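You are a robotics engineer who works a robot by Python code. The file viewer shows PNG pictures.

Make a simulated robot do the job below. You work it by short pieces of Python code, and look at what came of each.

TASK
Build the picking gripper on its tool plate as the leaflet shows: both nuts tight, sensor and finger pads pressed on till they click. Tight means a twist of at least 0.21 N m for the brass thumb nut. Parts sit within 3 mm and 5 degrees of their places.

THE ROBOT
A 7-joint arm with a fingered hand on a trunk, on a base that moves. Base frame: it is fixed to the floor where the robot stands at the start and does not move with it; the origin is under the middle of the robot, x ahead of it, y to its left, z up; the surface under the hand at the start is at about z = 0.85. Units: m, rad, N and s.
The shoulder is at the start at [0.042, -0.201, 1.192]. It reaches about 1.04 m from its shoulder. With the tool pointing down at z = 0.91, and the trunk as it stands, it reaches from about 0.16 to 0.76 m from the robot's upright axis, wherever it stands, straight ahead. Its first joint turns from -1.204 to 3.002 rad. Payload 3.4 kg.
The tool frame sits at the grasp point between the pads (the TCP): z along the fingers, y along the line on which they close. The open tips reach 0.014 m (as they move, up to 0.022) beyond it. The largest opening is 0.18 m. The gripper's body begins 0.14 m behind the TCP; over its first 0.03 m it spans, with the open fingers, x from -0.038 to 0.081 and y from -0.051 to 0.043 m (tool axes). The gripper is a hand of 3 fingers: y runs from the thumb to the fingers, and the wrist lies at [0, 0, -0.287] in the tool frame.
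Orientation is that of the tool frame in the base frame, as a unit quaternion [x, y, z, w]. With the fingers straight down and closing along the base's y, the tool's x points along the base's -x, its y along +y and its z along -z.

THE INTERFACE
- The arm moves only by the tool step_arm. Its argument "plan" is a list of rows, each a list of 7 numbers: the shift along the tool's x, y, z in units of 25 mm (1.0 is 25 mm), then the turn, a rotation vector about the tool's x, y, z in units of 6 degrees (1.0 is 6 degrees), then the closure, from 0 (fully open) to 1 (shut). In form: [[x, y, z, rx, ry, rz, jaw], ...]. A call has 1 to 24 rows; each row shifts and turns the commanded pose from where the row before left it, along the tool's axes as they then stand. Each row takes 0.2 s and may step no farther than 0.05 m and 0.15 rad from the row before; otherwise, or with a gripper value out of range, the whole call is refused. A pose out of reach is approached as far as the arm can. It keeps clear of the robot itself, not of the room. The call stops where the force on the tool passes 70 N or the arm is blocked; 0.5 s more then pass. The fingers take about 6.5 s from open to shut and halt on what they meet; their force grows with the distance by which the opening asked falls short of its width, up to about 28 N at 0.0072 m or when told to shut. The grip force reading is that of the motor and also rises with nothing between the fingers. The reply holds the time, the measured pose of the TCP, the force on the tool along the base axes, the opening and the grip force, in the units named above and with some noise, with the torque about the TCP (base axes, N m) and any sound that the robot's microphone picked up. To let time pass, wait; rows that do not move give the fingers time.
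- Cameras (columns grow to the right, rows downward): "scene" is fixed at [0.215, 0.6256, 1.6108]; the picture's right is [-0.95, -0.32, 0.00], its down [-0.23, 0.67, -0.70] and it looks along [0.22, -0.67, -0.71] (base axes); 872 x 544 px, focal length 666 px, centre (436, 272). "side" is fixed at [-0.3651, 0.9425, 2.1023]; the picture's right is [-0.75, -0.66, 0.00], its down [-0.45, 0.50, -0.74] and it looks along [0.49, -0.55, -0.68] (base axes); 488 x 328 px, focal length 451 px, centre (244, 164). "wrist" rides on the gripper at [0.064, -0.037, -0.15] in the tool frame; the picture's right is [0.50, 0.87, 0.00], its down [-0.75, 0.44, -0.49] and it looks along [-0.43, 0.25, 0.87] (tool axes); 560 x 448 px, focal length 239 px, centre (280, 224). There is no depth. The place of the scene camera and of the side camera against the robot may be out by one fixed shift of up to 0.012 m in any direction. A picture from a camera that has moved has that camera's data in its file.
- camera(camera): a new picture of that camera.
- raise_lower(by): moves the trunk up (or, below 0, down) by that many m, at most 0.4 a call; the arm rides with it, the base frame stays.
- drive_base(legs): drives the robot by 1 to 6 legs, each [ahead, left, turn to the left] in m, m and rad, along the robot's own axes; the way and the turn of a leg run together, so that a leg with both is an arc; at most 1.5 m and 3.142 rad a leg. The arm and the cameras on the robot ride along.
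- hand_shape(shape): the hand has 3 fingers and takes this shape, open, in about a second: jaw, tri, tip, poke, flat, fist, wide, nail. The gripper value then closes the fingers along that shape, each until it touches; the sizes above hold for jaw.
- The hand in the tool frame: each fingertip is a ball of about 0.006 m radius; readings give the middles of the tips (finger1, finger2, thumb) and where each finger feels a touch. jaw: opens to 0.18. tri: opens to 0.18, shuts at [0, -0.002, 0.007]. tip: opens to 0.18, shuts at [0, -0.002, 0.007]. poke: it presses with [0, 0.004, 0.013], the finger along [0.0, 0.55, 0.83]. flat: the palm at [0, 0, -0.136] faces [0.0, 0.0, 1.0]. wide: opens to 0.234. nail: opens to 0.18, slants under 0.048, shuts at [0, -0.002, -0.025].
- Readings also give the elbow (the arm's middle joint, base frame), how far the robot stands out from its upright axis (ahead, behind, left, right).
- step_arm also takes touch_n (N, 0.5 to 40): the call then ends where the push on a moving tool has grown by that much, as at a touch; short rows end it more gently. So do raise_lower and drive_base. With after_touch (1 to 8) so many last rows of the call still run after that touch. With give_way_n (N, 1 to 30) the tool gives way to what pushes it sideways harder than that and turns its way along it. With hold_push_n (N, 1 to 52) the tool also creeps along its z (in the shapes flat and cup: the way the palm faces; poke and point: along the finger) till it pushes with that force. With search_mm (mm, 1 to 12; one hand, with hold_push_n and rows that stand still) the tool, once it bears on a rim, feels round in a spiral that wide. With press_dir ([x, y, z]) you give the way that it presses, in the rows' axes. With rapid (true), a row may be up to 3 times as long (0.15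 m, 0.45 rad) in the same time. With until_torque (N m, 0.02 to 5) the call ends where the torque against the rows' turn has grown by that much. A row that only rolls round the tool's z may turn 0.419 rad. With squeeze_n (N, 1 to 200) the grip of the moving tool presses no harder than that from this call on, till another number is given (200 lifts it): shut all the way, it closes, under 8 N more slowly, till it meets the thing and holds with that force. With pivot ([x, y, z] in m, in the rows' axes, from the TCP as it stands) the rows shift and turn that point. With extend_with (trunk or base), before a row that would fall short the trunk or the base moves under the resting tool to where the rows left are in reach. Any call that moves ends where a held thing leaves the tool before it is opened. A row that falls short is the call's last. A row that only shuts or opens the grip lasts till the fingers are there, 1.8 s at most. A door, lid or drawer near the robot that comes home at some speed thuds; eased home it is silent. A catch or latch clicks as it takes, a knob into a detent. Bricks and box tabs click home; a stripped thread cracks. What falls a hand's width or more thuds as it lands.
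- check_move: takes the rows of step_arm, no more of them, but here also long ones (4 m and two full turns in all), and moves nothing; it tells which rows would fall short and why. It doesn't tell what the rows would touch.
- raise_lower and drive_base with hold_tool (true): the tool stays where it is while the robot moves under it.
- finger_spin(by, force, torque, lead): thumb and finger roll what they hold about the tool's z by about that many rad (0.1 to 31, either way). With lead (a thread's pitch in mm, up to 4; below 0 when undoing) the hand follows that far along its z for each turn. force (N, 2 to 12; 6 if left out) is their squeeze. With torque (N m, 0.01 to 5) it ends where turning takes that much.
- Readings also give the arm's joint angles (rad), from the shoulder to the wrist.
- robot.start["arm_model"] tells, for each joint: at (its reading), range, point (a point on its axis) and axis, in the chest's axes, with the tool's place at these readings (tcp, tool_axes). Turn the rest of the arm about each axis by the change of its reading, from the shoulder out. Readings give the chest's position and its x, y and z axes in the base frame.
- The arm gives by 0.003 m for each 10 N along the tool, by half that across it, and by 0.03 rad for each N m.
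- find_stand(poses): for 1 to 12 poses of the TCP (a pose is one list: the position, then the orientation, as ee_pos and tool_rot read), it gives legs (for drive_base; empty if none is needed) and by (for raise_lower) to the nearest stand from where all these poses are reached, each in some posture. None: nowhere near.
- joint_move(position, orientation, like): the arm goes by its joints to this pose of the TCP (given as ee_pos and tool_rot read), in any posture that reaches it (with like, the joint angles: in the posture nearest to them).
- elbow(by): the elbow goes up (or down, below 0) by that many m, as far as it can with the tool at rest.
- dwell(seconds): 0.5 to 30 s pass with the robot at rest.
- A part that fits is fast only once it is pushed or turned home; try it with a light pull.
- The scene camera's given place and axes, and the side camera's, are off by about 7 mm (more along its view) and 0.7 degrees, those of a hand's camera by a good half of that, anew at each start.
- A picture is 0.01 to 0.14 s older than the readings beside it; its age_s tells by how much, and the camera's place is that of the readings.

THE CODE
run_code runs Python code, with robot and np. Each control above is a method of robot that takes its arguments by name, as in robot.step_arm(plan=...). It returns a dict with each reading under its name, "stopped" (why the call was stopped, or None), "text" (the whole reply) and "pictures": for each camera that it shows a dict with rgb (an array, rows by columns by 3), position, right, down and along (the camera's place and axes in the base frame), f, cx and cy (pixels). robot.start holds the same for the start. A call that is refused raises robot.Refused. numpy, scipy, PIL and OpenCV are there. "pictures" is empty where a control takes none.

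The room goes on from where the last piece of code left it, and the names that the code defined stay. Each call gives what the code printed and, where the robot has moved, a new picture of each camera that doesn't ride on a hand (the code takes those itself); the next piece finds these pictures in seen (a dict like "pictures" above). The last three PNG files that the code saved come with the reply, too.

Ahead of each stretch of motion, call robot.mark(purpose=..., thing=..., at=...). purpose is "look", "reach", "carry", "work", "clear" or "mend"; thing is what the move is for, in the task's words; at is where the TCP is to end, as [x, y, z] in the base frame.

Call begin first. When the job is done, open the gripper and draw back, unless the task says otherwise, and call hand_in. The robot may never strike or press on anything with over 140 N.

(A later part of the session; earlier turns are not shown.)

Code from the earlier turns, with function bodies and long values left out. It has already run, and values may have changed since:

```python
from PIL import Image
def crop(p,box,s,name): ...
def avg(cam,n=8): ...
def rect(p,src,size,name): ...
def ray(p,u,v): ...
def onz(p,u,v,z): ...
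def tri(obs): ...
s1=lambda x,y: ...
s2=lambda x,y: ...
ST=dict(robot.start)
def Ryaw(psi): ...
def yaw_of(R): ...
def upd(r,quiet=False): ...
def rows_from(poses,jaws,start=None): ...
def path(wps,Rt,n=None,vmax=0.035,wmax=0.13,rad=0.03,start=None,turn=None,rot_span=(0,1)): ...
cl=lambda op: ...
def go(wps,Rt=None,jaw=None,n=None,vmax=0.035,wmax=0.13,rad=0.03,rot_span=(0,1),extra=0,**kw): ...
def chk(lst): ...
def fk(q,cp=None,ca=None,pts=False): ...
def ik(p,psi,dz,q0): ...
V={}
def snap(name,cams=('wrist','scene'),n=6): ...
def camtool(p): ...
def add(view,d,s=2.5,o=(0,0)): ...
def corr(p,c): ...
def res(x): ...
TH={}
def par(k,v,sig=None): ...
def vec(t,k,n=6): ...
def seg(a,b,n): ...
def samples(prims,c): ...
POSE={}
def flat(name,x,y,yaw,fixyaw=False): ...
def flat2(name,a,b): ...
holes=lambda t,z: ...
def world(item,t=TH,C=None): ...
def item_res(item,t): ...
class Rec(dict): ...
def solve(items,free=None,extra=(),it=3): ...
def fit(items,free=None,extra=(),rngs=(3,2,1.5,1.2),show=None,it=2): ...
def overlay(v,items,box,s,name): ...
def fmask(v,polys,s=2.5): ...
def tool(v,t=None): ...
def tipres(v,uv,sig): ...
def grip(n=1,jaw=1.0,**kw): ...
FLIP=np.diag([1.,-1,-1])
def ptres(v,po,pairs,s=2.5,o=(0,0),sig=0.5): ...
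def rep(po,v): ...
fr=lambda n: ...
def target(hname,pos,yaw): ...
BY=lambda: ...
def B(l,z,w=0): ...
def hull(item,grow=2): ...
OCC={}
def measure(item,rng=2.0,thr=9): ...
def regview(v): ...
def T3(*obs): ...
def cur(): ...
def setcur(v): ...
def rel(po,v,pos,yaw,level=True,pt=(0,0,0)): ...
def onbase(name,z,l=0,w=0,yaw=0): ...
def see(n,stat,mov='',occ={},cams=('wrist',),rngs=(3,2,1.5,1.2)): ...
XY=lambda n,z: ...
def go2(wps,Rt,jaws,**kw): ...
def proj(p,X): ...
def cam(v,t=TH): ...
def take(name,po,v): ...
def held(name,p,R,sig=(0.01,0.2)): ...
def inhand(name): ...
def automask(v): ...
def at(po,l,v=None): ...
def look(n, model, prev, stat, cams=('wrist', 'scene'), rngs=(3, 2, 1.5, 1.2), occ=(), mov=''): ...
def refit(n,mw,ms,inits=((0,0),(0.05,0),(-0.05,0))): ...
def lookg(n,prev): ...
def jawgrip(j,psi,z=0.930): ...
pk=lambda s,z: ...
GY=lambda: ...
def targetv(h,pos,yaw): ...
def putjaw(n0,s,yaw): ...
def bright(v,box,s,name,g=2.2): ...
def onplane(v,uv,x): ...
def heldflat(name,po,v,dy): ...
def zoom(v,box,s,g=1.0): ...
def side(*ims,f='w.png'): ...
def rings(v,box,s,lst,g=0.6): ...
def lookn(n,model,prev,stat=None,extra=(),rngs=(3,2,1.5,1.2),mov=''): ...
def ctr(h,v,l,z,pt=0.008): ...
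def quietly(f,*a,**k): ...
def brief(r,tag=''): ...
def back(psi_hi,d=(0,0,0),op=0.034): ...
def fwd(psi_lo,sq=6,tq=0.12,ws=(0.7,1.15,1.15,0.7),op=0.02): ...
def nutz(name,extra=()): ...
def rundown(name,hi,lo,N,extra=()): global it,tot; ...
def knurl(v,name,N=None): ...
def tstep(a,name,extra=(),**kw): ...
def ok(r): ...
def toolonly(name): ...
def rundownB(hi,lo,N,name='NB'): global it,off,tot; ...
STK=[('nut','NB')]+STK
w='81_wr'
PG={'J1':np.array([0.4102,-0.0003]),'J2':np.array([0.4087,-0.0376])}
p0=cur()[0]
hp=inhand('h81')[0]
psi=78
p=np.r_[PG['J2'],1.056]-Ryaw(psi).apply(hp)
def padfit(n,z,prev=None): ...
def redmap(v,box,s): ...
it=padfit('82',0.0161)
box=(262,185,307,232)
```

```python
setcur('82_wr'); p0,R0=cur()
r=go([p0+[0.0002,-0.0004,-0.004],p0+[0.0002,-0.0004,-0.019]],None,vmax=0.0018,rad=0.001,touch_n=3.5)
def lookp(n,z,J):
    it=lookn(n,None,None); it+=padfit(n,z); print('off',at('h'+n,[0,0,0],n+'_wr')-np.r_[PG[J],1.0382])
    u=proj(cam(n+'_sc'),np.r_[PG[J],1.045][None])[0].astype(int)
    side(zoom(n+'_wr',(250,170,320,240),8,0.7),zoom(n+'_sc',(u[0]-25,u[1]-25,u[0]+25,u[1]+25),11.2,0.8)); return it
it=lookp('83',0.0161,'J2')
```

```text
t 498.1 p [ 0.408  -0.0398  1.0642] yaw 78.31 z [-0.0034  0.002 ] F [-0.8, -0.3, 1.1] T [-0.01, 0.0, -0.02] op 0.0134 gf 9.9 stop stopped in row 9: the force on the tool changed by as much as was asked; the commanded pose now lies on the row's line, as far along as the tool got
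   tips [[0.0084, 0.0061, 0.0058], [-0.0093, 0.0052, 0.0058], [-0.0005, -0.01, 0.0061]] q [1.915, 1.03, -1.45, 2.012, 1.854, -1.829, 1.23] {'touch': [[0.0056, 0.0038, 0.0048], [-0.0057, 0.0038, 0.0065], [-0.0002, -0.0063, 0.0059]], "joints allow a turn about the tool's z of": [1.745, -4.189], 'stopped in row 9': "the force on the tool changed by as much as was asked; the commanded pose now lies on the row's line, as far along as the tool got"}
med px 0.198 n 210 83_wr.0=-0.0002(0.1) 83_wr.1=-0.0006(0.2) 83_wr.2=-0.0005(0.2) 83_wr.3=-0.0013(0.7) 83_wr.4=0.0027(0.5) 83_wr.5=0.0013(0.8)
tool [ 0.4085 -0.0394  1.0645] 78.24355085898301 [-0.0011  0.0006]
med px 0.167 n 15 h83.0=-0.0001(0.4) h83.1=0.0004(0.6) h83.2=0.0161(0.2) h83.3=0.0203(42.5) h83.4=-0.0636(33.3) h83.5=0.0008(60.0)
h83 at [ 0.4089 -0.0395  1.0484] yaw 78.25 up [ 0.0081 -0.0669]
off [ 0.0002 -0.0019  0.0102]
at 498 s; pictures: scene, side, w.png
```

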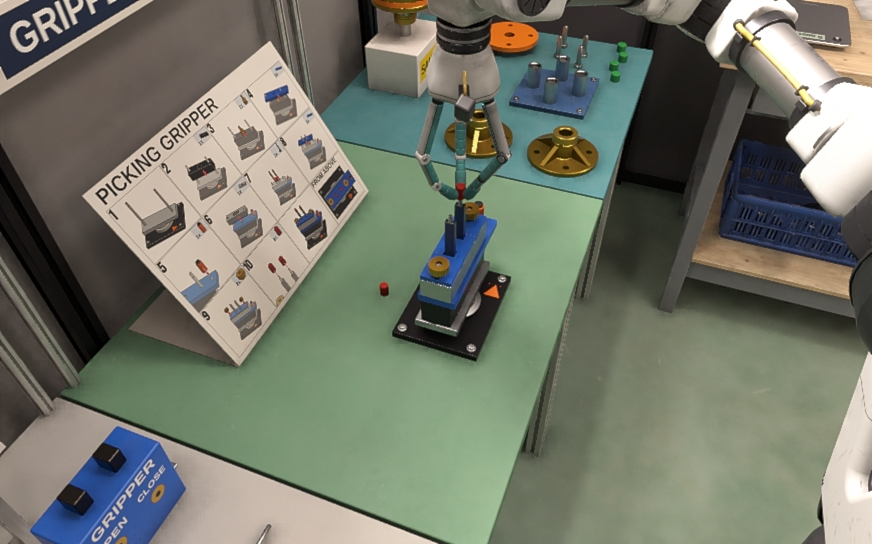

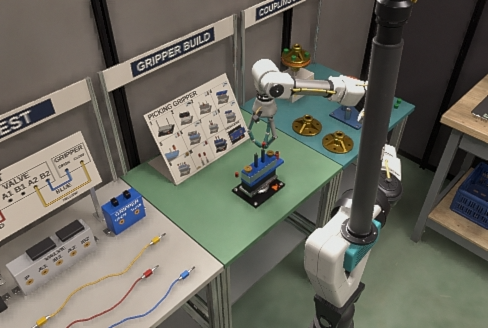

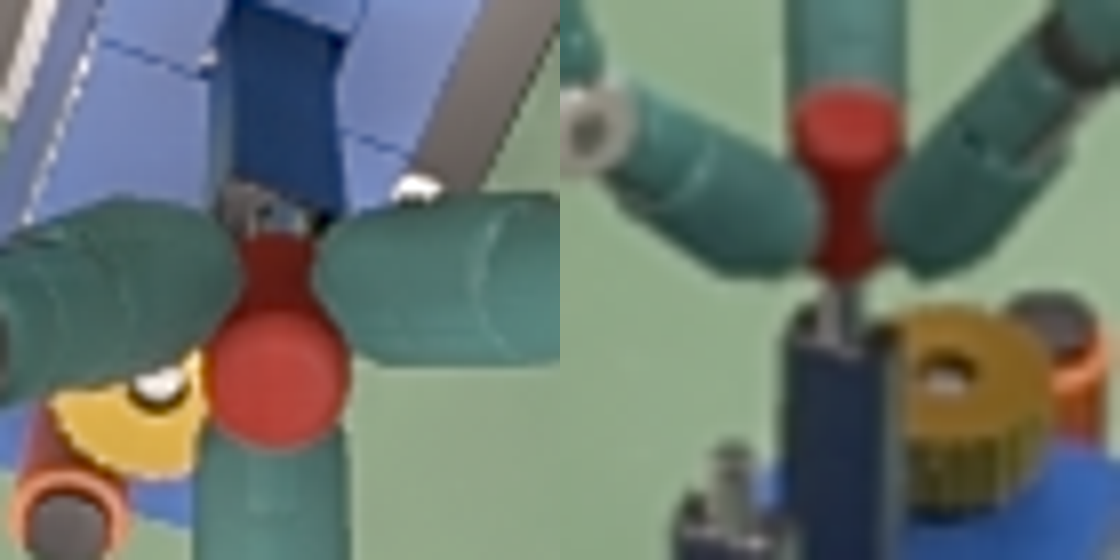

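```python
p0,R0=cur()
r=go([p0+[0,0.0005,0.0006],p0+[0,0.0016,0.0004]],None,n=2,rad=0.0002)
it=lookp('84',0.0155,'J2')
```

```text
t 499.0 p [ 0.4079 -0.0376  1.0645] yaw 78.36 z [-0.0027  0.0024] F [0.2, 1.1, 0.0] T [-0.01, 0.04, 0.0] op 0.0133 gf 10.3 stop None
   tips [[0.0084, 0.0061, 0.0058], [-0.0093, 0.0052, 0.0058], [-0.0005, -0.01, 0.0061]] q [1.915, 1.026, -1.449, 2.016, 1.855, -1.829, 1.236] {'touch': [[0.0061, 0.0043, 0.0053], [-0.0066, 0.004, 0.0063], [-0.0005, -0.0057, 0.0065]], "joints allow a turn about the tool's z of": [1.745, -4.189]}
med px 0.180 n 220 84_wr.0=-0.0001(0.1) 84_wr.1=-0.0005(0.2) 84_wr.2=0.0002(0.2) 84_wr.3=-0.0026(0.6) 84_wr.4=0.0014(0.5) 84_wr.5=0.0012(0.8)
tool [ 0.4083 -0.0374  1.0649] 78.30565275946908 [-0.0004 -0.0001]
med px 0.088 n 14 h84.0=-0.0002(0.6) h84.1=-0.0002(0.5) h84.2=0.0155(0.2) h84.3=0.0477(36.8) h84.4=-0.0402(45.1) h84.5=-0.0006(60.0)
h84 at [ 0.4081 -0.0376  1.0494] yaw 78.22 up [ 0.0389 -0.0489]
off [-0.0006  0.      0.0112]
at 499 s; pictures: scene, side, w.png
```

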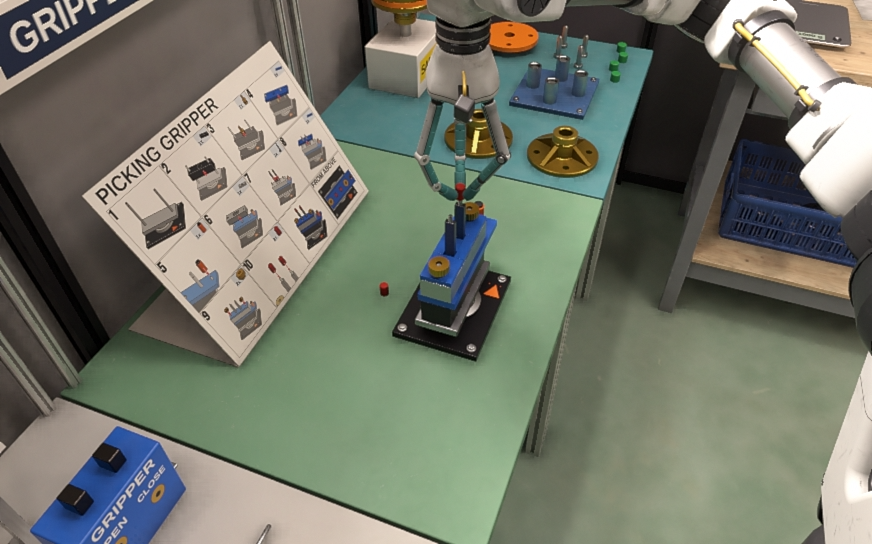

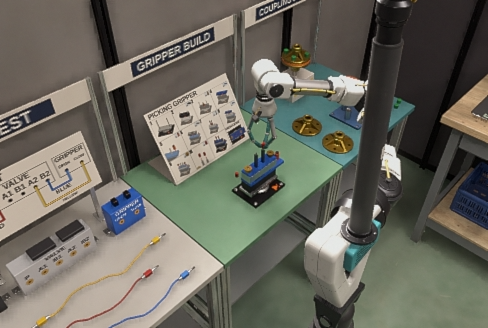

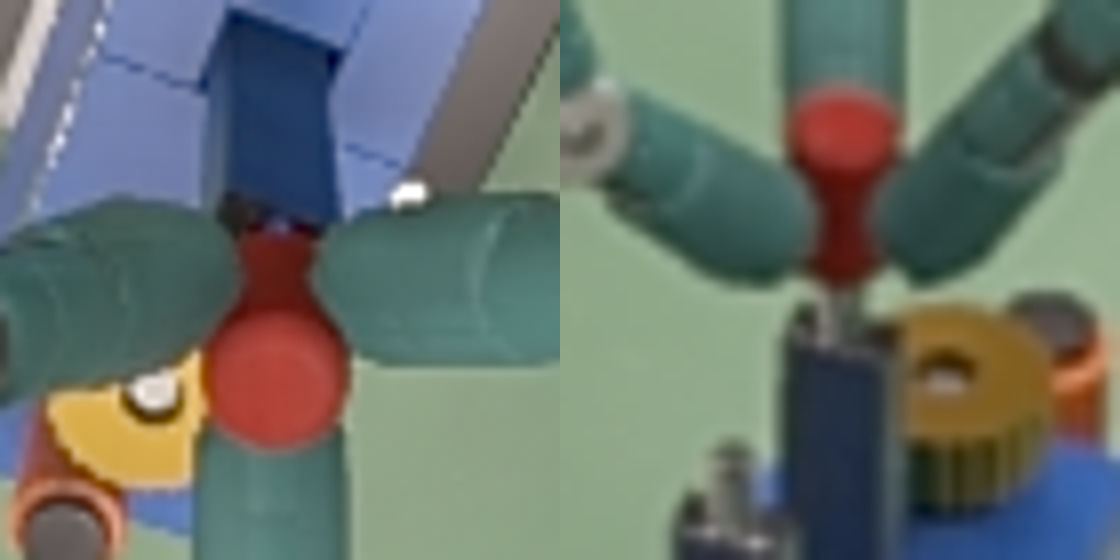

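```python
p0,R0=cur()
r=go([p0+[0.0002,0.0004,-0.001],p0+[0.0003,0.0006,-0.012]],None,vmax=0.0013,rad=0.0003,touch_n=4)
it=lookp('85',0.0155,'J2')
```

```text
t 502.0 p [ 0.4089 -0.0374  1.0542] yaw 78.30 z [-0.0009  0.0018] F [-1.2, -0.8, 3.7] T [-0.03, 0.02, -0.01] op 0.0138 gf 10.3 stop None
   tips [[0.0084, 0.0061, 0.0058], [-0.0093, 0.0052, 0.0058], [-0.0005, -0.01, 0.0061]] q [1.895, 1.03, -1.454, 2.025, 1.838, -1.813, 1.237] {'touch': [[0.0061, 0.0042, 0.0048], [-0.0045, 0.0036, 0.0059], [0.0014, -0.0078, 0.006]], "joints allow a turn about the tool's z of": [1.745, -4.189], 'heard': 'snap'}
med px 0.177 n 225 85_wr.0=-0.0006(0.1) 85_wr.1=-0.0013(0.2) 85_wr.2=-0.0010(0.2) 85_wr.3=-0.0010(0.6) 85_wr.4=0.0020(0.5) 85_wr.5=-0.0010(0.7)
tool [ 0.4089 -0.0366  1.0544] 78.3131944460631 [-0.0007  0.0003]
med px 0.130 n 17 h85.0=0.0002(0.4) h85.1=-0.0000(0.5) h85.2=0.0155(0.2) h85.3=0.0535(33.6) h85.4=-0.0620(31.0) h85.5=0.0004(60.0)
h85 at [ 0.4089 -0.0364  1.0389] yaw 78.24 up [ 0.0405 -0.0718]
off [0.0002 0.0012 0.0007]
at 502 s; pictures: scene, side, w.png
```

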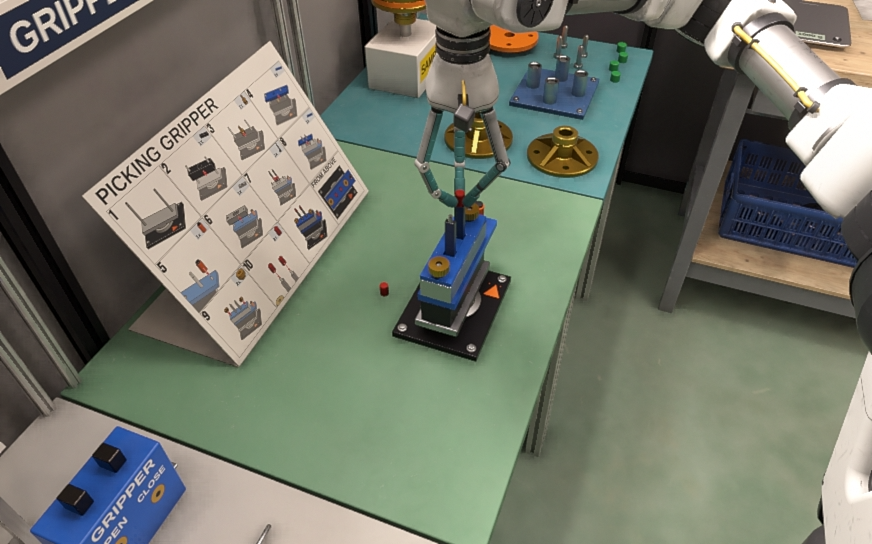

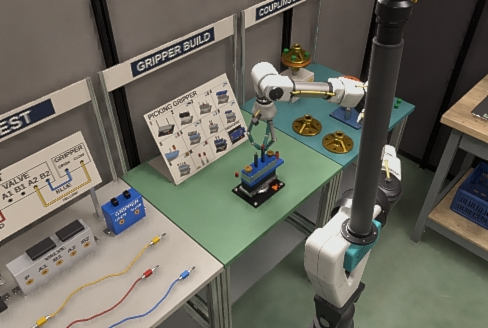

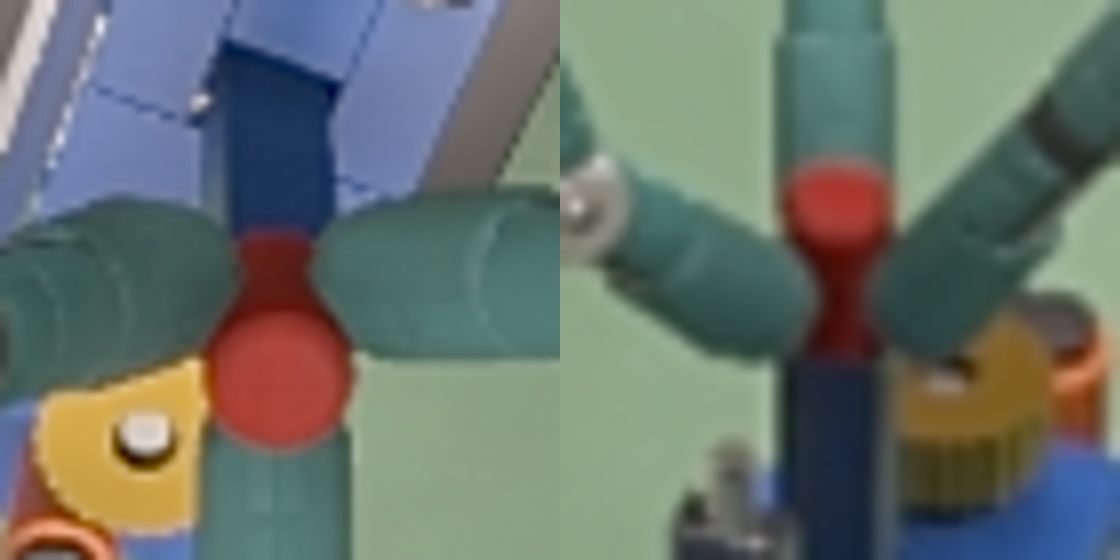

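```python
p0,R0=cur()
robot.mark(purpose='work',thing='finger pad',at=[float(p0[0]),float(p0[1]),float(p0[2])+0.002])
r=go([p0+[-0.0002,-0.0003,0.0033]],None,vmax=0.001,touch_n=5.5,extra=2)
it=lookp('86',0.0155,'J2')
```

```text
t 503.7 p [ 0.4088 -0.037   1.0556] yaw 78.36 z [-0.0036  0.0018] F [-0.6, 0.5, -2.6] T [-0.03, 0.03, 0.02] op 0.0135 gf 10.2 stop None
   tips [[0.0084, 0.0061, 0.0058], [-0.0092, 0.0059, 0.0053], [-0.0005, -0.01, 0.0061]] q [1.897, 1.03, -1.452, 2.025, 1.841, -1.817, 1.237] {'mean force': [-0.34, 0.13, -2.52], 'touch': [[0.0058, 0.0033, 0.0038], [-0.0061, 0.0041, 0.0062], [-0.0004, -0.006, 0.006]], "joints allow a turn about the tool's z of": [1.745, -4.189]}
med px 0.187 n 222 86_wr.0=-0.0003(0.1) 86_wr.1=-0.0013(0.2) 86_wr.2=0.0006(0.2) 86_wr.3=-0.0017(0.6) 86_wr.4=0.0017(0.5) 86_wr.5=0.0001(0.8)
tool [ 0.409  -0.0366  1.0554] 78.36251040068096 [-0.0027 -0.0006]
med px 0.068 n 15 h86.0=0.0000(0.4) h86.1=-0.0002(0.5) h86.2=0.0155(0.2) h86.3=0.0505(35.0) h86.4=-0.0317(30.8) h86.5=-0.0003(60.0)
h86 at [ 0.4088 -0.0365  1.0399] yaw 78.30 up [ 0.0458 -0.0406]
off [0.0001 0.0011 0.0017]
at 504 s; pictures: scene, side, w.png
```

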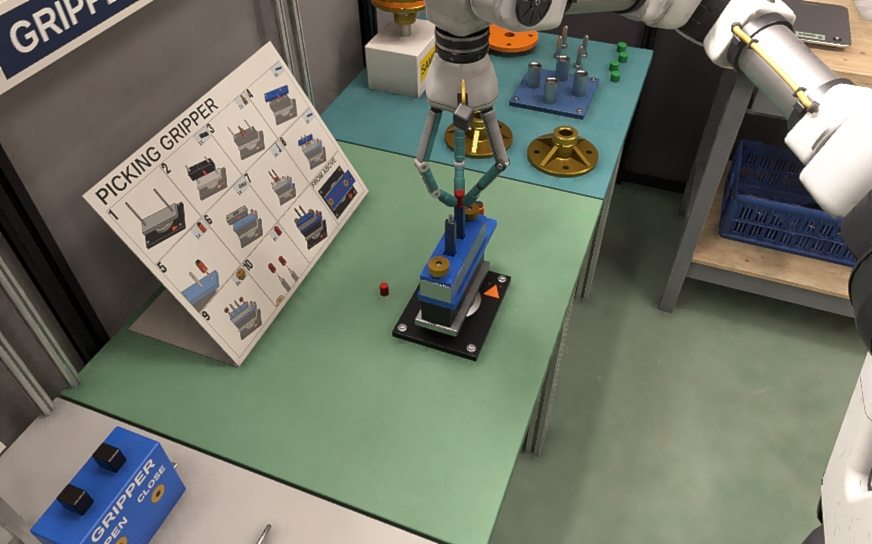

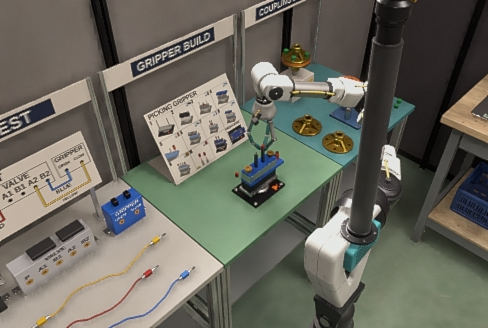

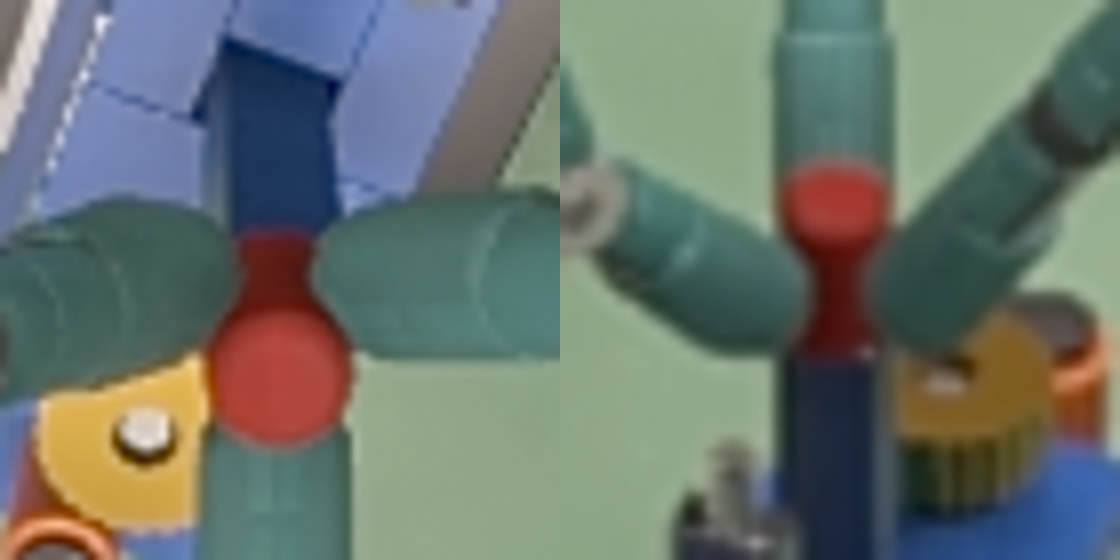

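```python
p0,R0=cur()
robot.mark(purpose='clear',thing='finger pad',at=[float(p0[0]),float(p0[1]),1.085])
r=grip(1,cl(0.027))
p1=XY('pad1',0.895)
robot.mark(purpose='reach',thing='second finger pad',at=[float(p1[0]),float(p1[1]),0.868])
p0,R0=cur()
r=go([[p0[0],p0[1],1.097],[0.51,-0.018,1.075],p1],78,vmax=0.027,rad=0.05)
it=see('87',[('pad','pad1'),'base',('lp','Lp')],mov='pad1',occ={'base':STK,('lp','Lp'):STK[:4]},cams=('wrist','scene'))
overlay('87_wr',it,(0,0,560,448),2,'w.png'); crop(V['87_sc'],(300,30,600,330),3,'s.png')
```

```text
t 504.9 p [ 0.4085 -0.037   1.0569] yaw 78.33 z [-0.0033  0.0021] F [0.3, -0.6, -0.5] T [-0.01, -0.01, 0.0] op 0.0272 gf 0.1 stop None
   tips [[0.0175, 0.0102, 0.0075], [-0.0175, 0.0099, 0.0068], [0.0004, -0.0186, 0.0079]] q [1.897, 1.03, -1.45, 2.025, 1.841, -1.817, 1.237] {'mean force': [-0.19, -0.06, -0.98], "joints allow a turn about the tool's z of": [1.745, -4.189]}
t 508.3 p [ 0.5208 -0.016   0.8948] yaw 77.68 z [-0.005  -0.0014] F [0.1, 0.6, 0.4] T [-0.03, 0.02, -0.02] op 0.0272 gf 0.0 stop None
   tips [[0.0175, 0.0102, 0.0075], [-0.0175, 0.0099, 0.0068], [0.0004, -0.0186, 0.0079]] q [1.635, 0.819, -1.583, 1.7, 1.56, -1.56, 1.094] {"joints allow a turn about the tool's z of": [1.92, -4.014]}
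med px 0.087 n 81 87_wr.0=0.0003(0.3) 87_wr.1=0.0011(0.3) 87_wr.2=-0.0001(0.3) 87_wr.3=-0.0013(1.3) 87_wr.4=0.0002(1.2) 87_wr.5=0.0003(1.1) pad1.a=-0.0000(0.1) pad1.x=0.5212(0.1) pad1.y=-0.0152(0.2)
tool [ 0.5215 -0.0163  0.8951] 77.6890525242055
at 508 s; pictures: scene, side, w.png, s.png
```

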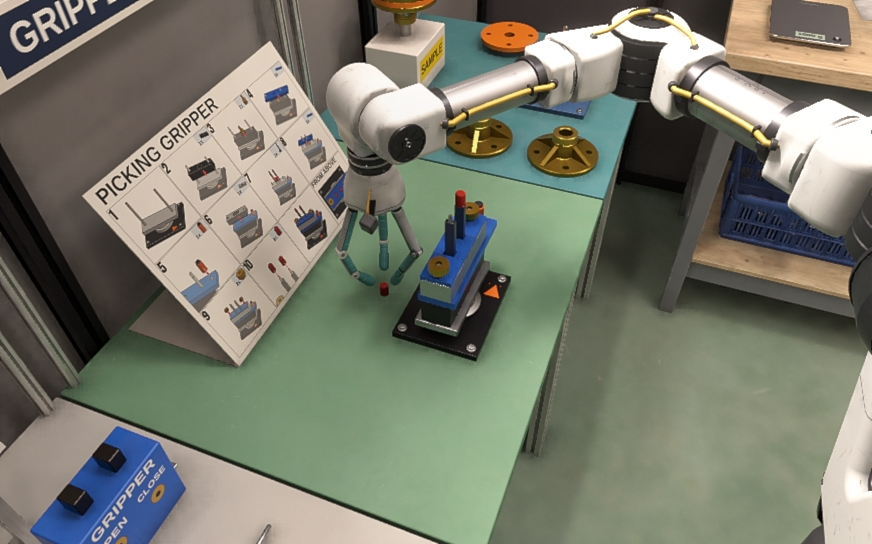

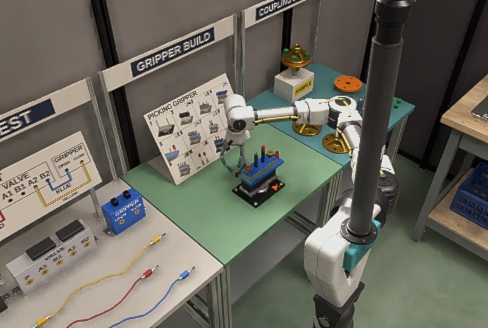

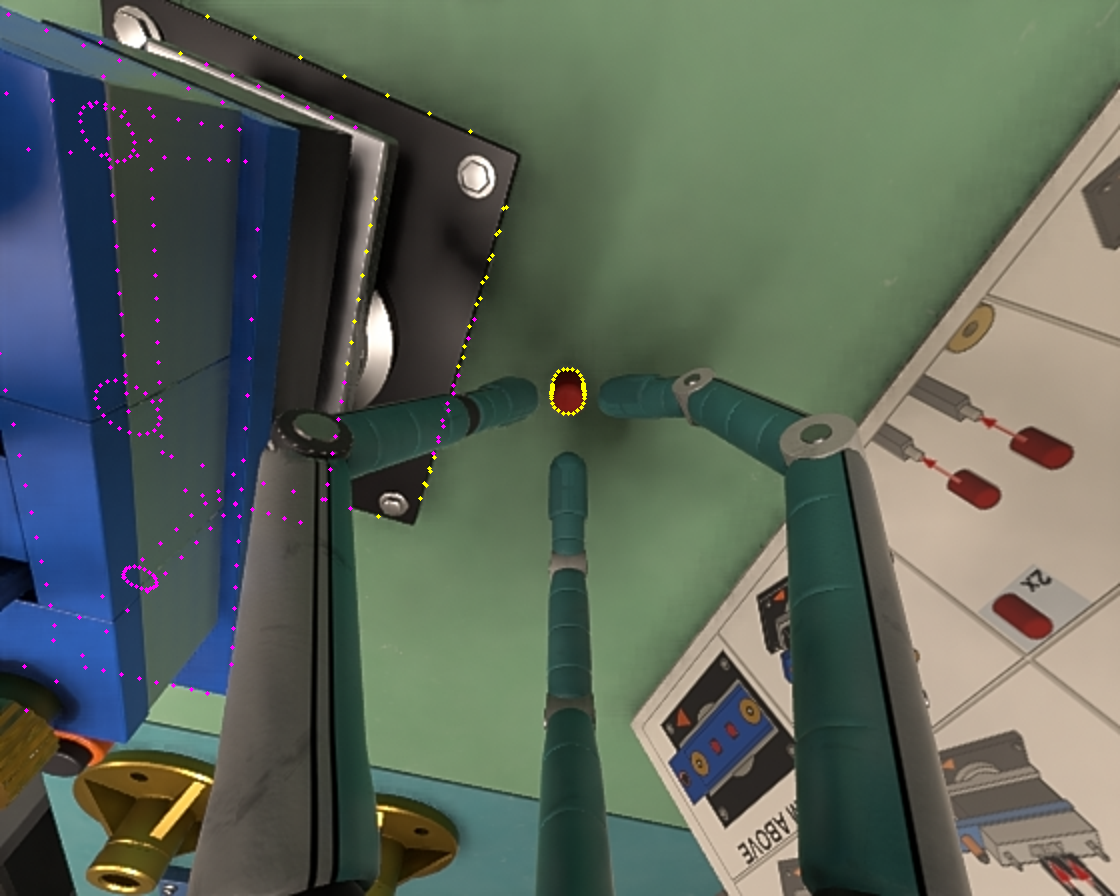

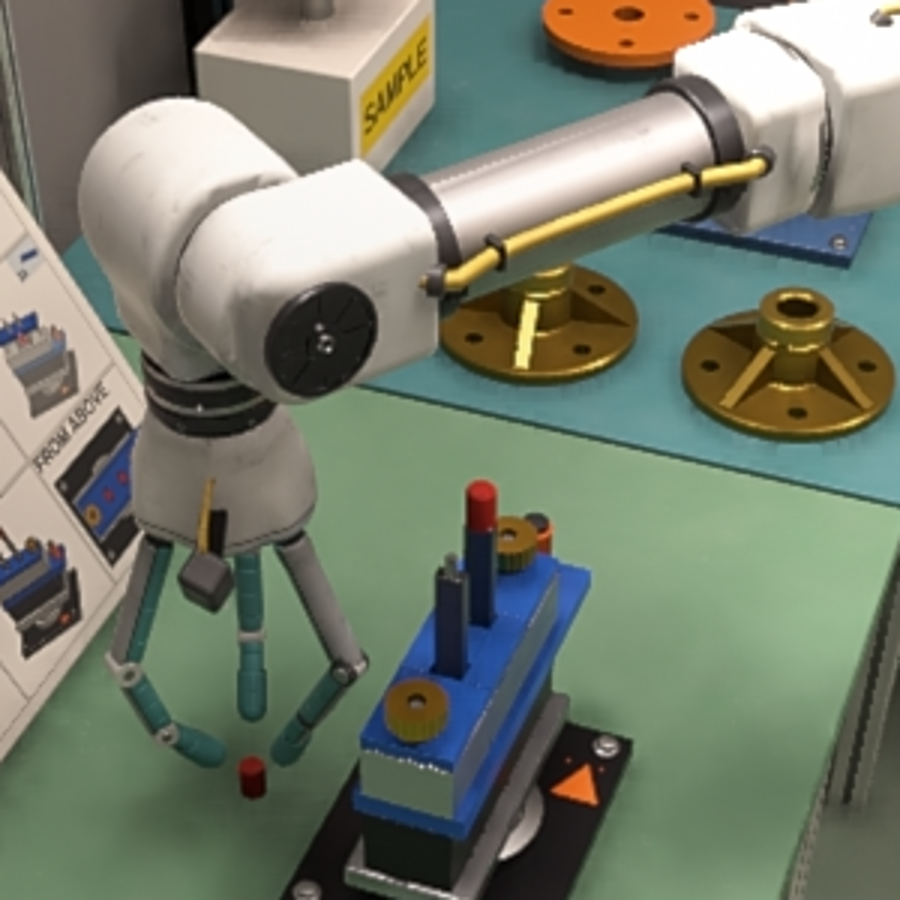

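```python
p0,R0=cur()
r=go([p0+[-0.0002,0.0006,-0.0275]],None,vmax=0.009)
r=grip(1,cl(0.005),squeeze_n=10)
it=see('88',['base'],occ={'base':STK},cams=('wrist','scene')); hz=cur()[0][2]-TH['zt']; print(hz); padfit('88',hz)
assert 0.011<r['opening']<0.016 and all(t is not None for t in r['touch']) and np.linalg.norm(POSE['h88'](TH,'88_wr')[1][:2,2])<0.13
p0=cur()[0]; psi=98
p=np.r_[PG['J1'],1.0545+hz]
robot.mark(purpose='carry',thing='second finger pad',at=[float(p[0]),float(p[1]),1.055])
r=go([[0.51,-0.012,1.085],p+[0,0,0.032],p+[0,0,0.012],p],psi,vmax=0.022,rad=0.05,rot_span=(0.3,0.85))
POSE['P2']=lambda t,v:(np.array([t['P2.x'],t['P2.y'],t['P2.z']]),np.eye(3)); par('P2.x',0.4088,0.001); par('P2.y',-0.0372,0.001); par('P2.z',1.0382,0.001)
ST3=['base',('cov','Cov'),('lp','Lp'),('nut','NA'),('nut','NB')]; STK=[('pad','P2')]+STK
it=lookp('89',hz,'J1'); overlay('89_wr',it+[('89_wr','jawU','J1')],(190,90,370,300),4.5,'s.png')
```

```text
t 509.9 p [ 0.5203 -0.015   0.8675] yaw 77.79 z [-0.0053 -0.0014] F [-0.3, -0.6, 0.3] T [0.01, -0.01, 0.03] op 0.0272 gf 0.1 stop None
   tips [[0.0175, 0.0102, 0.0075], [-0.0175, 0.0099, 0.0068], [0.0004, -0.0186, 0.0079]] q [1.593, 0.815, -1.593, 1.696, 1.527, -1.522, 1.094] {"joints allow a turn about the tool's z of": [1.92, -4.014]}
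t 511.3 p [ 0.5204 -0.0151  0.8675] yaw 77.71 z [-0.0051 -0.0014] F [-0.3, 0.4, 0.6] T [0.0, 0.01, -0.02] op 0.0173 gf 9.8 stop None
   tips [[0.0089, 0.005, 0.0052], [-0.0082, 0.0054, 0.0065], [-0.0002, -0.0118, 0.0064]] q [1.593, 0.817, -1.593, 1.696, 1.525, -1.522, 1.094] {'mean force': [0.15, -0.03, 0.52], 'touch': [[0.0043, 0.0028, 0.0057], [-0.0055, 0.003, 0.0061], [-0.0003, -0.008, 0.0055]], "joints allow a turn about the tool's z of": [1.92, -4.014]}
med px 0.357 n 39 88_wr.0=0.0014(0.2) 88_wr.1=0.0007(0.3) 88_wr.2=0.0002(0.3) 88_wr.3=-0.0021(1.3) 88_wr.4=0.0002(1.2) 88_wr.5=0.0016(1.1)
tool [ 0.5218 -0.0159  0.8684] 77.68075202185992
0.017607661793388685
med px 0.065 n 18 h88.0=0.0001(0.3) h88.1=-0.0013(0.4) h88.2=0.0176(0.2) h88.3=0.0028(30.9) h88.4=-0.0518(24.5) h88.5=0.0001(60.0)
h88 at [ 0.5205 -0.0156  0.8508] yaw 77.68 up [-0.0056 -0.0489]
Traceback (most recent call last):
  File "code121", line 5, in <module>
    assert 0.011<r['opening']<0.016 and all(t is not None for t in r['touch']) and np.linalg.norm(POSE['h88'](TH,'88_wr')[1][:2,2])<0.13
           ^^^^^^^^^^^^^^^^^^^^^^^^^^^^^^^^^^^^^^^^^^^^^^^^^^^^^^^^^^^^^^^^^^^^^^^^^^^^^^^^^^^^^^^^^^^^^^^^^^^^^^^^^^^^^^^^^^^^^^^^^^^^^
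AssertionError
at 511 s; pictures: scene, side
```

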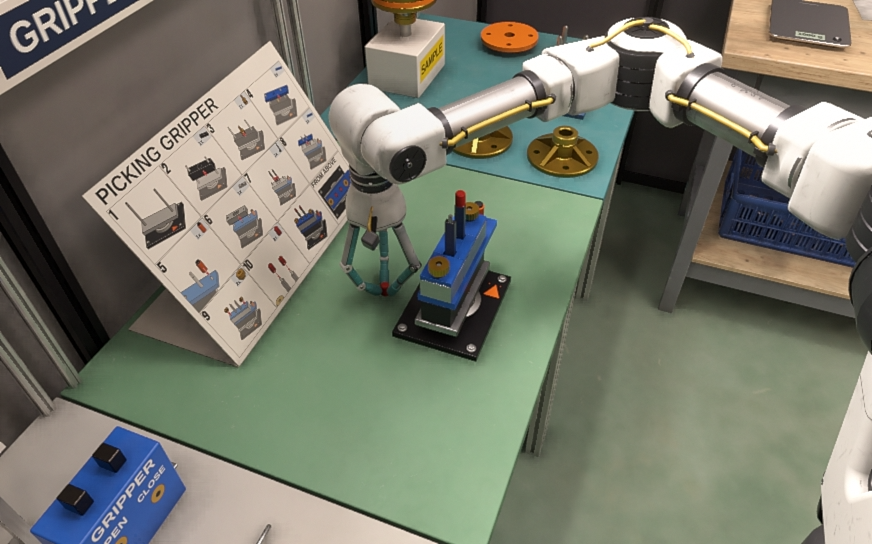

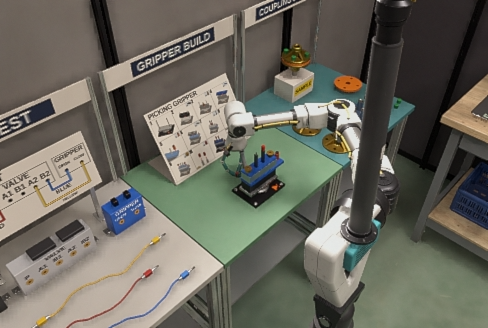

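```python
box=(252,175,317,240)
side(zoom('81_wr',box,6,0.6),zoom('88_wr',box,6,0.6),zoom('88_sc',(364,268,404,308),9.7,0.7))
```

```text
at 511 s; pictures: w.png
```

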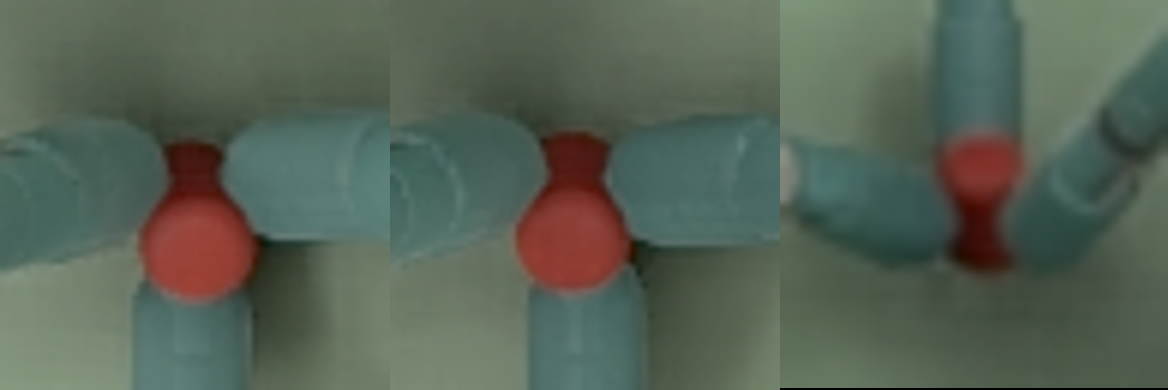

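```python
ST['_c']=None; p0=cur()[0]; psi=98; hz=0.0173
p=np.r_[PG['J1'],1.0545]-Ryaw(psi).apply([0,-0.0011,hz])
robot.mark(purpose='carry',thing='second finger pad',at=[float(p[0]),float(p[1]),1.055])
r=go([[0.51,-0.012,1.095],p+[0,0,0.034],p],psi,vmax=0.02,rad=0.05,rot_span=(0.3,0.85))
POSE['P2']=lambda t,v:(np.array([t['P2.x'],t['P2.y'],t['P2.z']]),np.eye(3)); par('P2.x',0.4088,0.001); par('P2.y',-0.0372,0.001); par('P2.z',1.0382,0.001)
ST3=['base',('cov','Cov'),('lp','Lp'),('nut','NA'),('nut','NB')]; STK=[('pad','P2')]+STK
it=lookp('89',hz,'J1'); overlay('89_wr',it+[('89_wr','jawU','J1')],(190,90,370,300),4.5,'s.png')
```

```text
t 515.9 p [ 0.4111 -0.0005  1.0706] yaw 98.03 z [ 0.0033 -0.0028] F [0.2, -0.6, 0.1] T [0.01, 0.0, 0.0] op 0.0173 gf 10.1 stop None
   tips [[0.0089, 0.005, 0.0052], [-0.0092, 0.005, 0.0056], [-0.0002, -0.0118, 0.0064]] q [1.943, 0.955, -1.475, 2.019, 1.873, -1.801, 0.965] {'touch': [[0.0051, 0.0018, 0.0063], [-0.0055, 0.0037, 0.0056], [-0.0006, -0.0096, 0.0065]], "joints allow a turn about the tool's z of": [2.094, -4.014]}
med px 0.299 n 139 89_wr.0=0.0004(0.2) 89_wr.1=0.0001(0.3) 89_wr.2=0.0012(0.2) 89_wr.3=-0.0007(0.9) 89_wr.4=0.0001(0.9) 89_wr.5=-0.0000(1.0)
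tool [ 0.4117 -0.001   1.0703] 98.03165728304221 [ 0.0041 -0.0034]
med px 0.083 n 13 h89.0=0.0000(0.2) h89.1=-0.0018(0.4) h89.2=0.0173(0.2) h89.3=0.0142(30.4) h89.4=-0.0385(23.0) h89.5=0.0001(60.0)
h89 at [ 0.41   -0.0013  1.053 ] yaw 98.03 up [ 0.0154 -0.0327]
off [-0.0002 -0.001   0.0148]
at 516 s; pictures: scene, side, w.png, s.png
```

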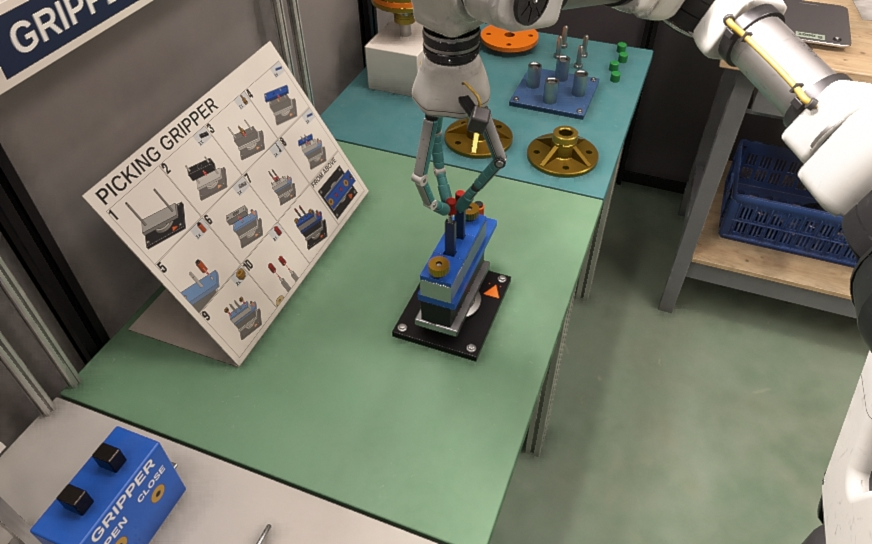

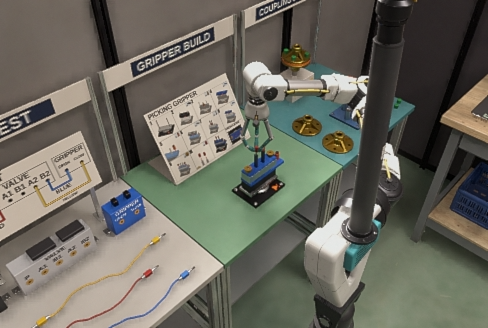

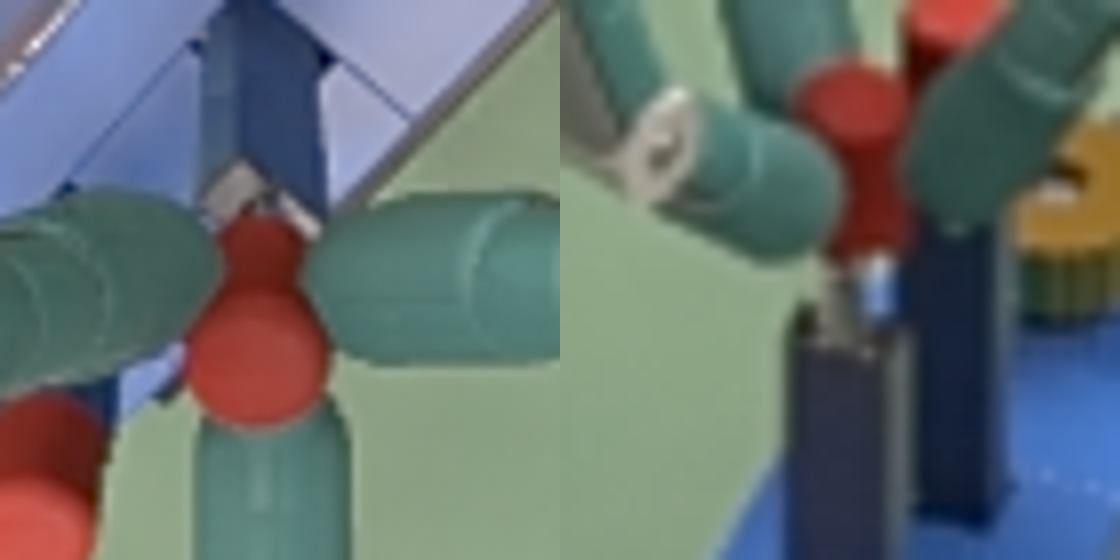

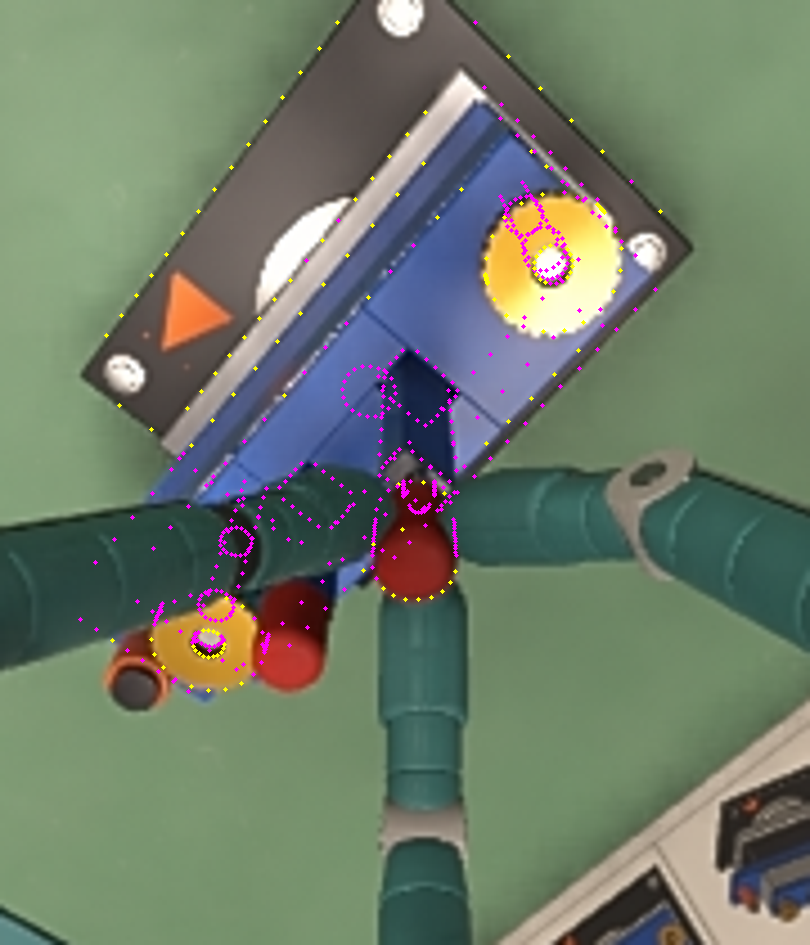

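```python
p0,R0=cur()
r=go([p0+[0.0004,0.0008,-0.0022]],None,vmax=0.002)
it=lookp('90',hz,'J1'); e=at('h90',[0,0,0],'90_wr')-np.r_[PG['J1'],1.0382]
if np.linalg.norm(e[:2])<0.0012:
    p0,R0=cur(); d=np.r_[-0.7*e[:2]+[0.0001,0.0001],0]
    robot.mark(purpose='work',thing='second finger pad',at=[float(p0[0]),float(p0[1]),float(p0[2]-e[2])])
    r=go([p0+d+[0,0,-0.0008],p0+d+[0,0.0001,-e[2]-0.0012]],None,vmax=0.0013,rad=0.0003,touch_n=4)
    it=lookp('91',hz,'J1')
```

```text
t 516.5 p [0.4107 0.0007 1.0685] yaw 98.01 z [ 0.0027 -0.0026] F [-0.1, 0.3, -0.4] T [-0.01, 0.01, 0.04] op 0.0172 gf 9.9 stop None
   tips [[0.0089, 0.005, 0.0052], [-0.0092, 0.005, 0.0056], [-0.0002, -0.0118, 0.0064]] q [1.939, 0.955, -1.477, 2.023, 1.869, -1.798, 0.967] {'touch': [[0.0053, 0.0026, 0.0065], [-0.005, 0.0033, 0.0052], [0.0006, -0.0082, 0.0056]], "joints allow a turn about the tool's z of": [2.094, -4.014]}
med px 0.303 n 143 90_wr.0=-0.0001(0.2) 90_wr.1=0.0007(0.2) 90_wr.2=0.0008(0.3) 90_wr.3=-0.0030(0.9) 90_wr.4=0.0007(0.9) 90_wr.5=-0.0008(0.9)
tool [0.4115 0.0001 1.068 ] 98.05883137368811 [ 0.0045 -0.0049]
med px 0.132 n 11 h90.0=-0.0001(0.6) h90.1=-0.0013(0.5) h90.2=0.0173(0.2) h90.3=0.0056(35.6) h90.4=-0.0360(45.1) h90.5=0.0003(60.0)
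h90 at [ 0.4103 -0.0002  1.0507] yaw 98.08 up [ 0.0061 -0.0299]
off [0.0001 0.0001 0.0125]
t 519.6 p [0.4101 0.0009 1.0564] yaw 98.05 z [ 0.0032 -0.0032] F [0.3, 0.8, 3.9] T [-0.01, 0.0, -0.02] op 0.0172 gf 9.9 stop None
   tips [[0.0089, 0.005, 0.0052], [-0.0092, 0.005, 0.0056], [-0.0002, -0.0118, 0.0064]] q [1.937, 0.96, -1.503, 2.033, 1.855, -1.772, 0.965] {'touch': [[0.0047, 0.0037, 0.006], [-0.0041, 0.0029, 0.0062], [0.0001, -0.009, 0.0058]], "joints allow a turn about the tool's z of": [2.094, -4.014], 'heard': 'snap'}
med px 0.184 n 137 91_wr.0=0.0007(0.2) 91_wr.1=0.0000(0.2) 91_wr.2=0.0014(0.2) 91_wr.3=-0.0030(0.9) 91_wr.4=0.0020(0.9) 91_wr.5=0.0000(0.8)
tool [0.4121 0.001  1.0564] 98.12842576304584 [ 0.0067 -0.005 ]
med px 0.158 n 15 h91.0=0.0002(0.3) h91.1=-0.0015(0.5) h91.2=0.0173(0.2) h91.3=0.0372(36.3) h91.4=-0.0705(27.0) h91.5=-0.0001(60.0)
h91 at [0.4107 0.0009 1.0391] yaw 98.07 up [ 0.0401 -0.0595]
off [0.0005 0.0012 0.0009]
at 520 s; pictures: scene, side, w.png
```

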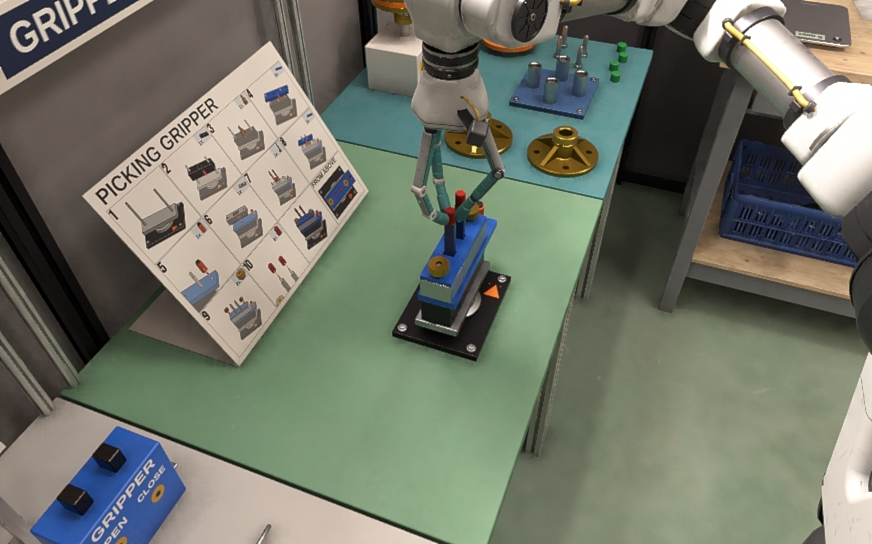

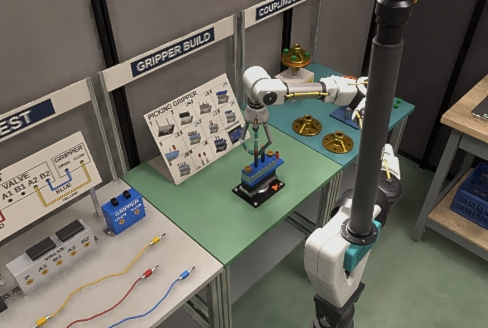

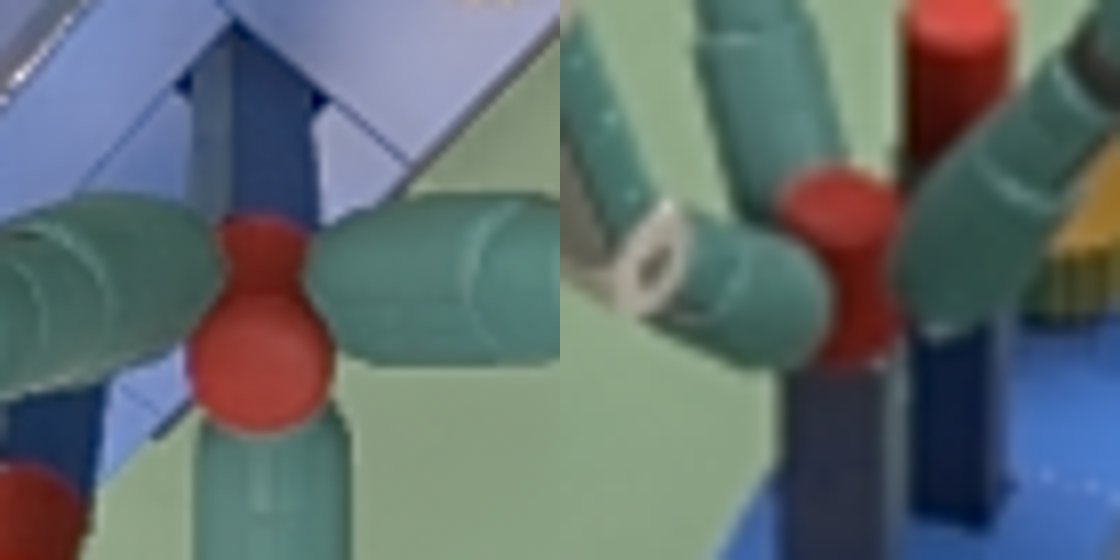

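```python
p0,R0=cur()
r=go([p0+[0,-0.0002,0.0033]],None,vmax=0.001,touch_n=5.5,extra=2)
it=lookp('92',hz,'J1')
```

```text
t 521.5 p [ 0.4111 -0.0003  1.0567] yaw 98.03 z [ 0.0032 -0.0024] F [-0.2, -0.3, -0.1] T [0.01, -0.01, -0.02] op 0.0172 gf 9.7 stop None
   tips [[0.0089, 0.005, 0.0052], [-0.0092, 0.005, 0.0056], [-0.0006, -0.0116, 0.0049]] q [1.939, 0.963, -1.501, 2.035, 1.857, -1.773, 0.965] {'mean force': [-0.11, 0.41, -0.66], 'touch': [[0.0063, 0.0031, 0.0059], [-0.0049, 0.002, 0.0061], [0.0005, -0.0079, 0.0063]], "joints allow a turn about the tool's z of": [2.094, -4.014]}
med px 0.303 n 153 92_wr.0=-0.0001(0.2) 92_wr.1=0.0000(0.2) 92_wr.2=0.0011(0.2) 92_wr.3=-0.0013(0.9) 92_wr.4=0.0002(0.9) 92_wr.5=0.0001(0.8)
tool [ 0.4119 -0.0005  1.0561] 98.04582755770886 [ 0.0043 -0.0031]
med px 0.059 n 14 h92.0=0.0003(0.3) h92.1=-0.0016(0.5) h92.2=0.0173(0.2) h92.3=0.0353(33.8) h92.4=-0.0641(25.9) h92.5=-0.0000(60.0)
h92 at [ 0.4103 -0.0004  1.0388] yaw 97.99 up [ 0.0396 -0.0554]
off [ 0.0001 -0.0001  0.0006]
at 522 s; pictures: scene, side, w.png
```

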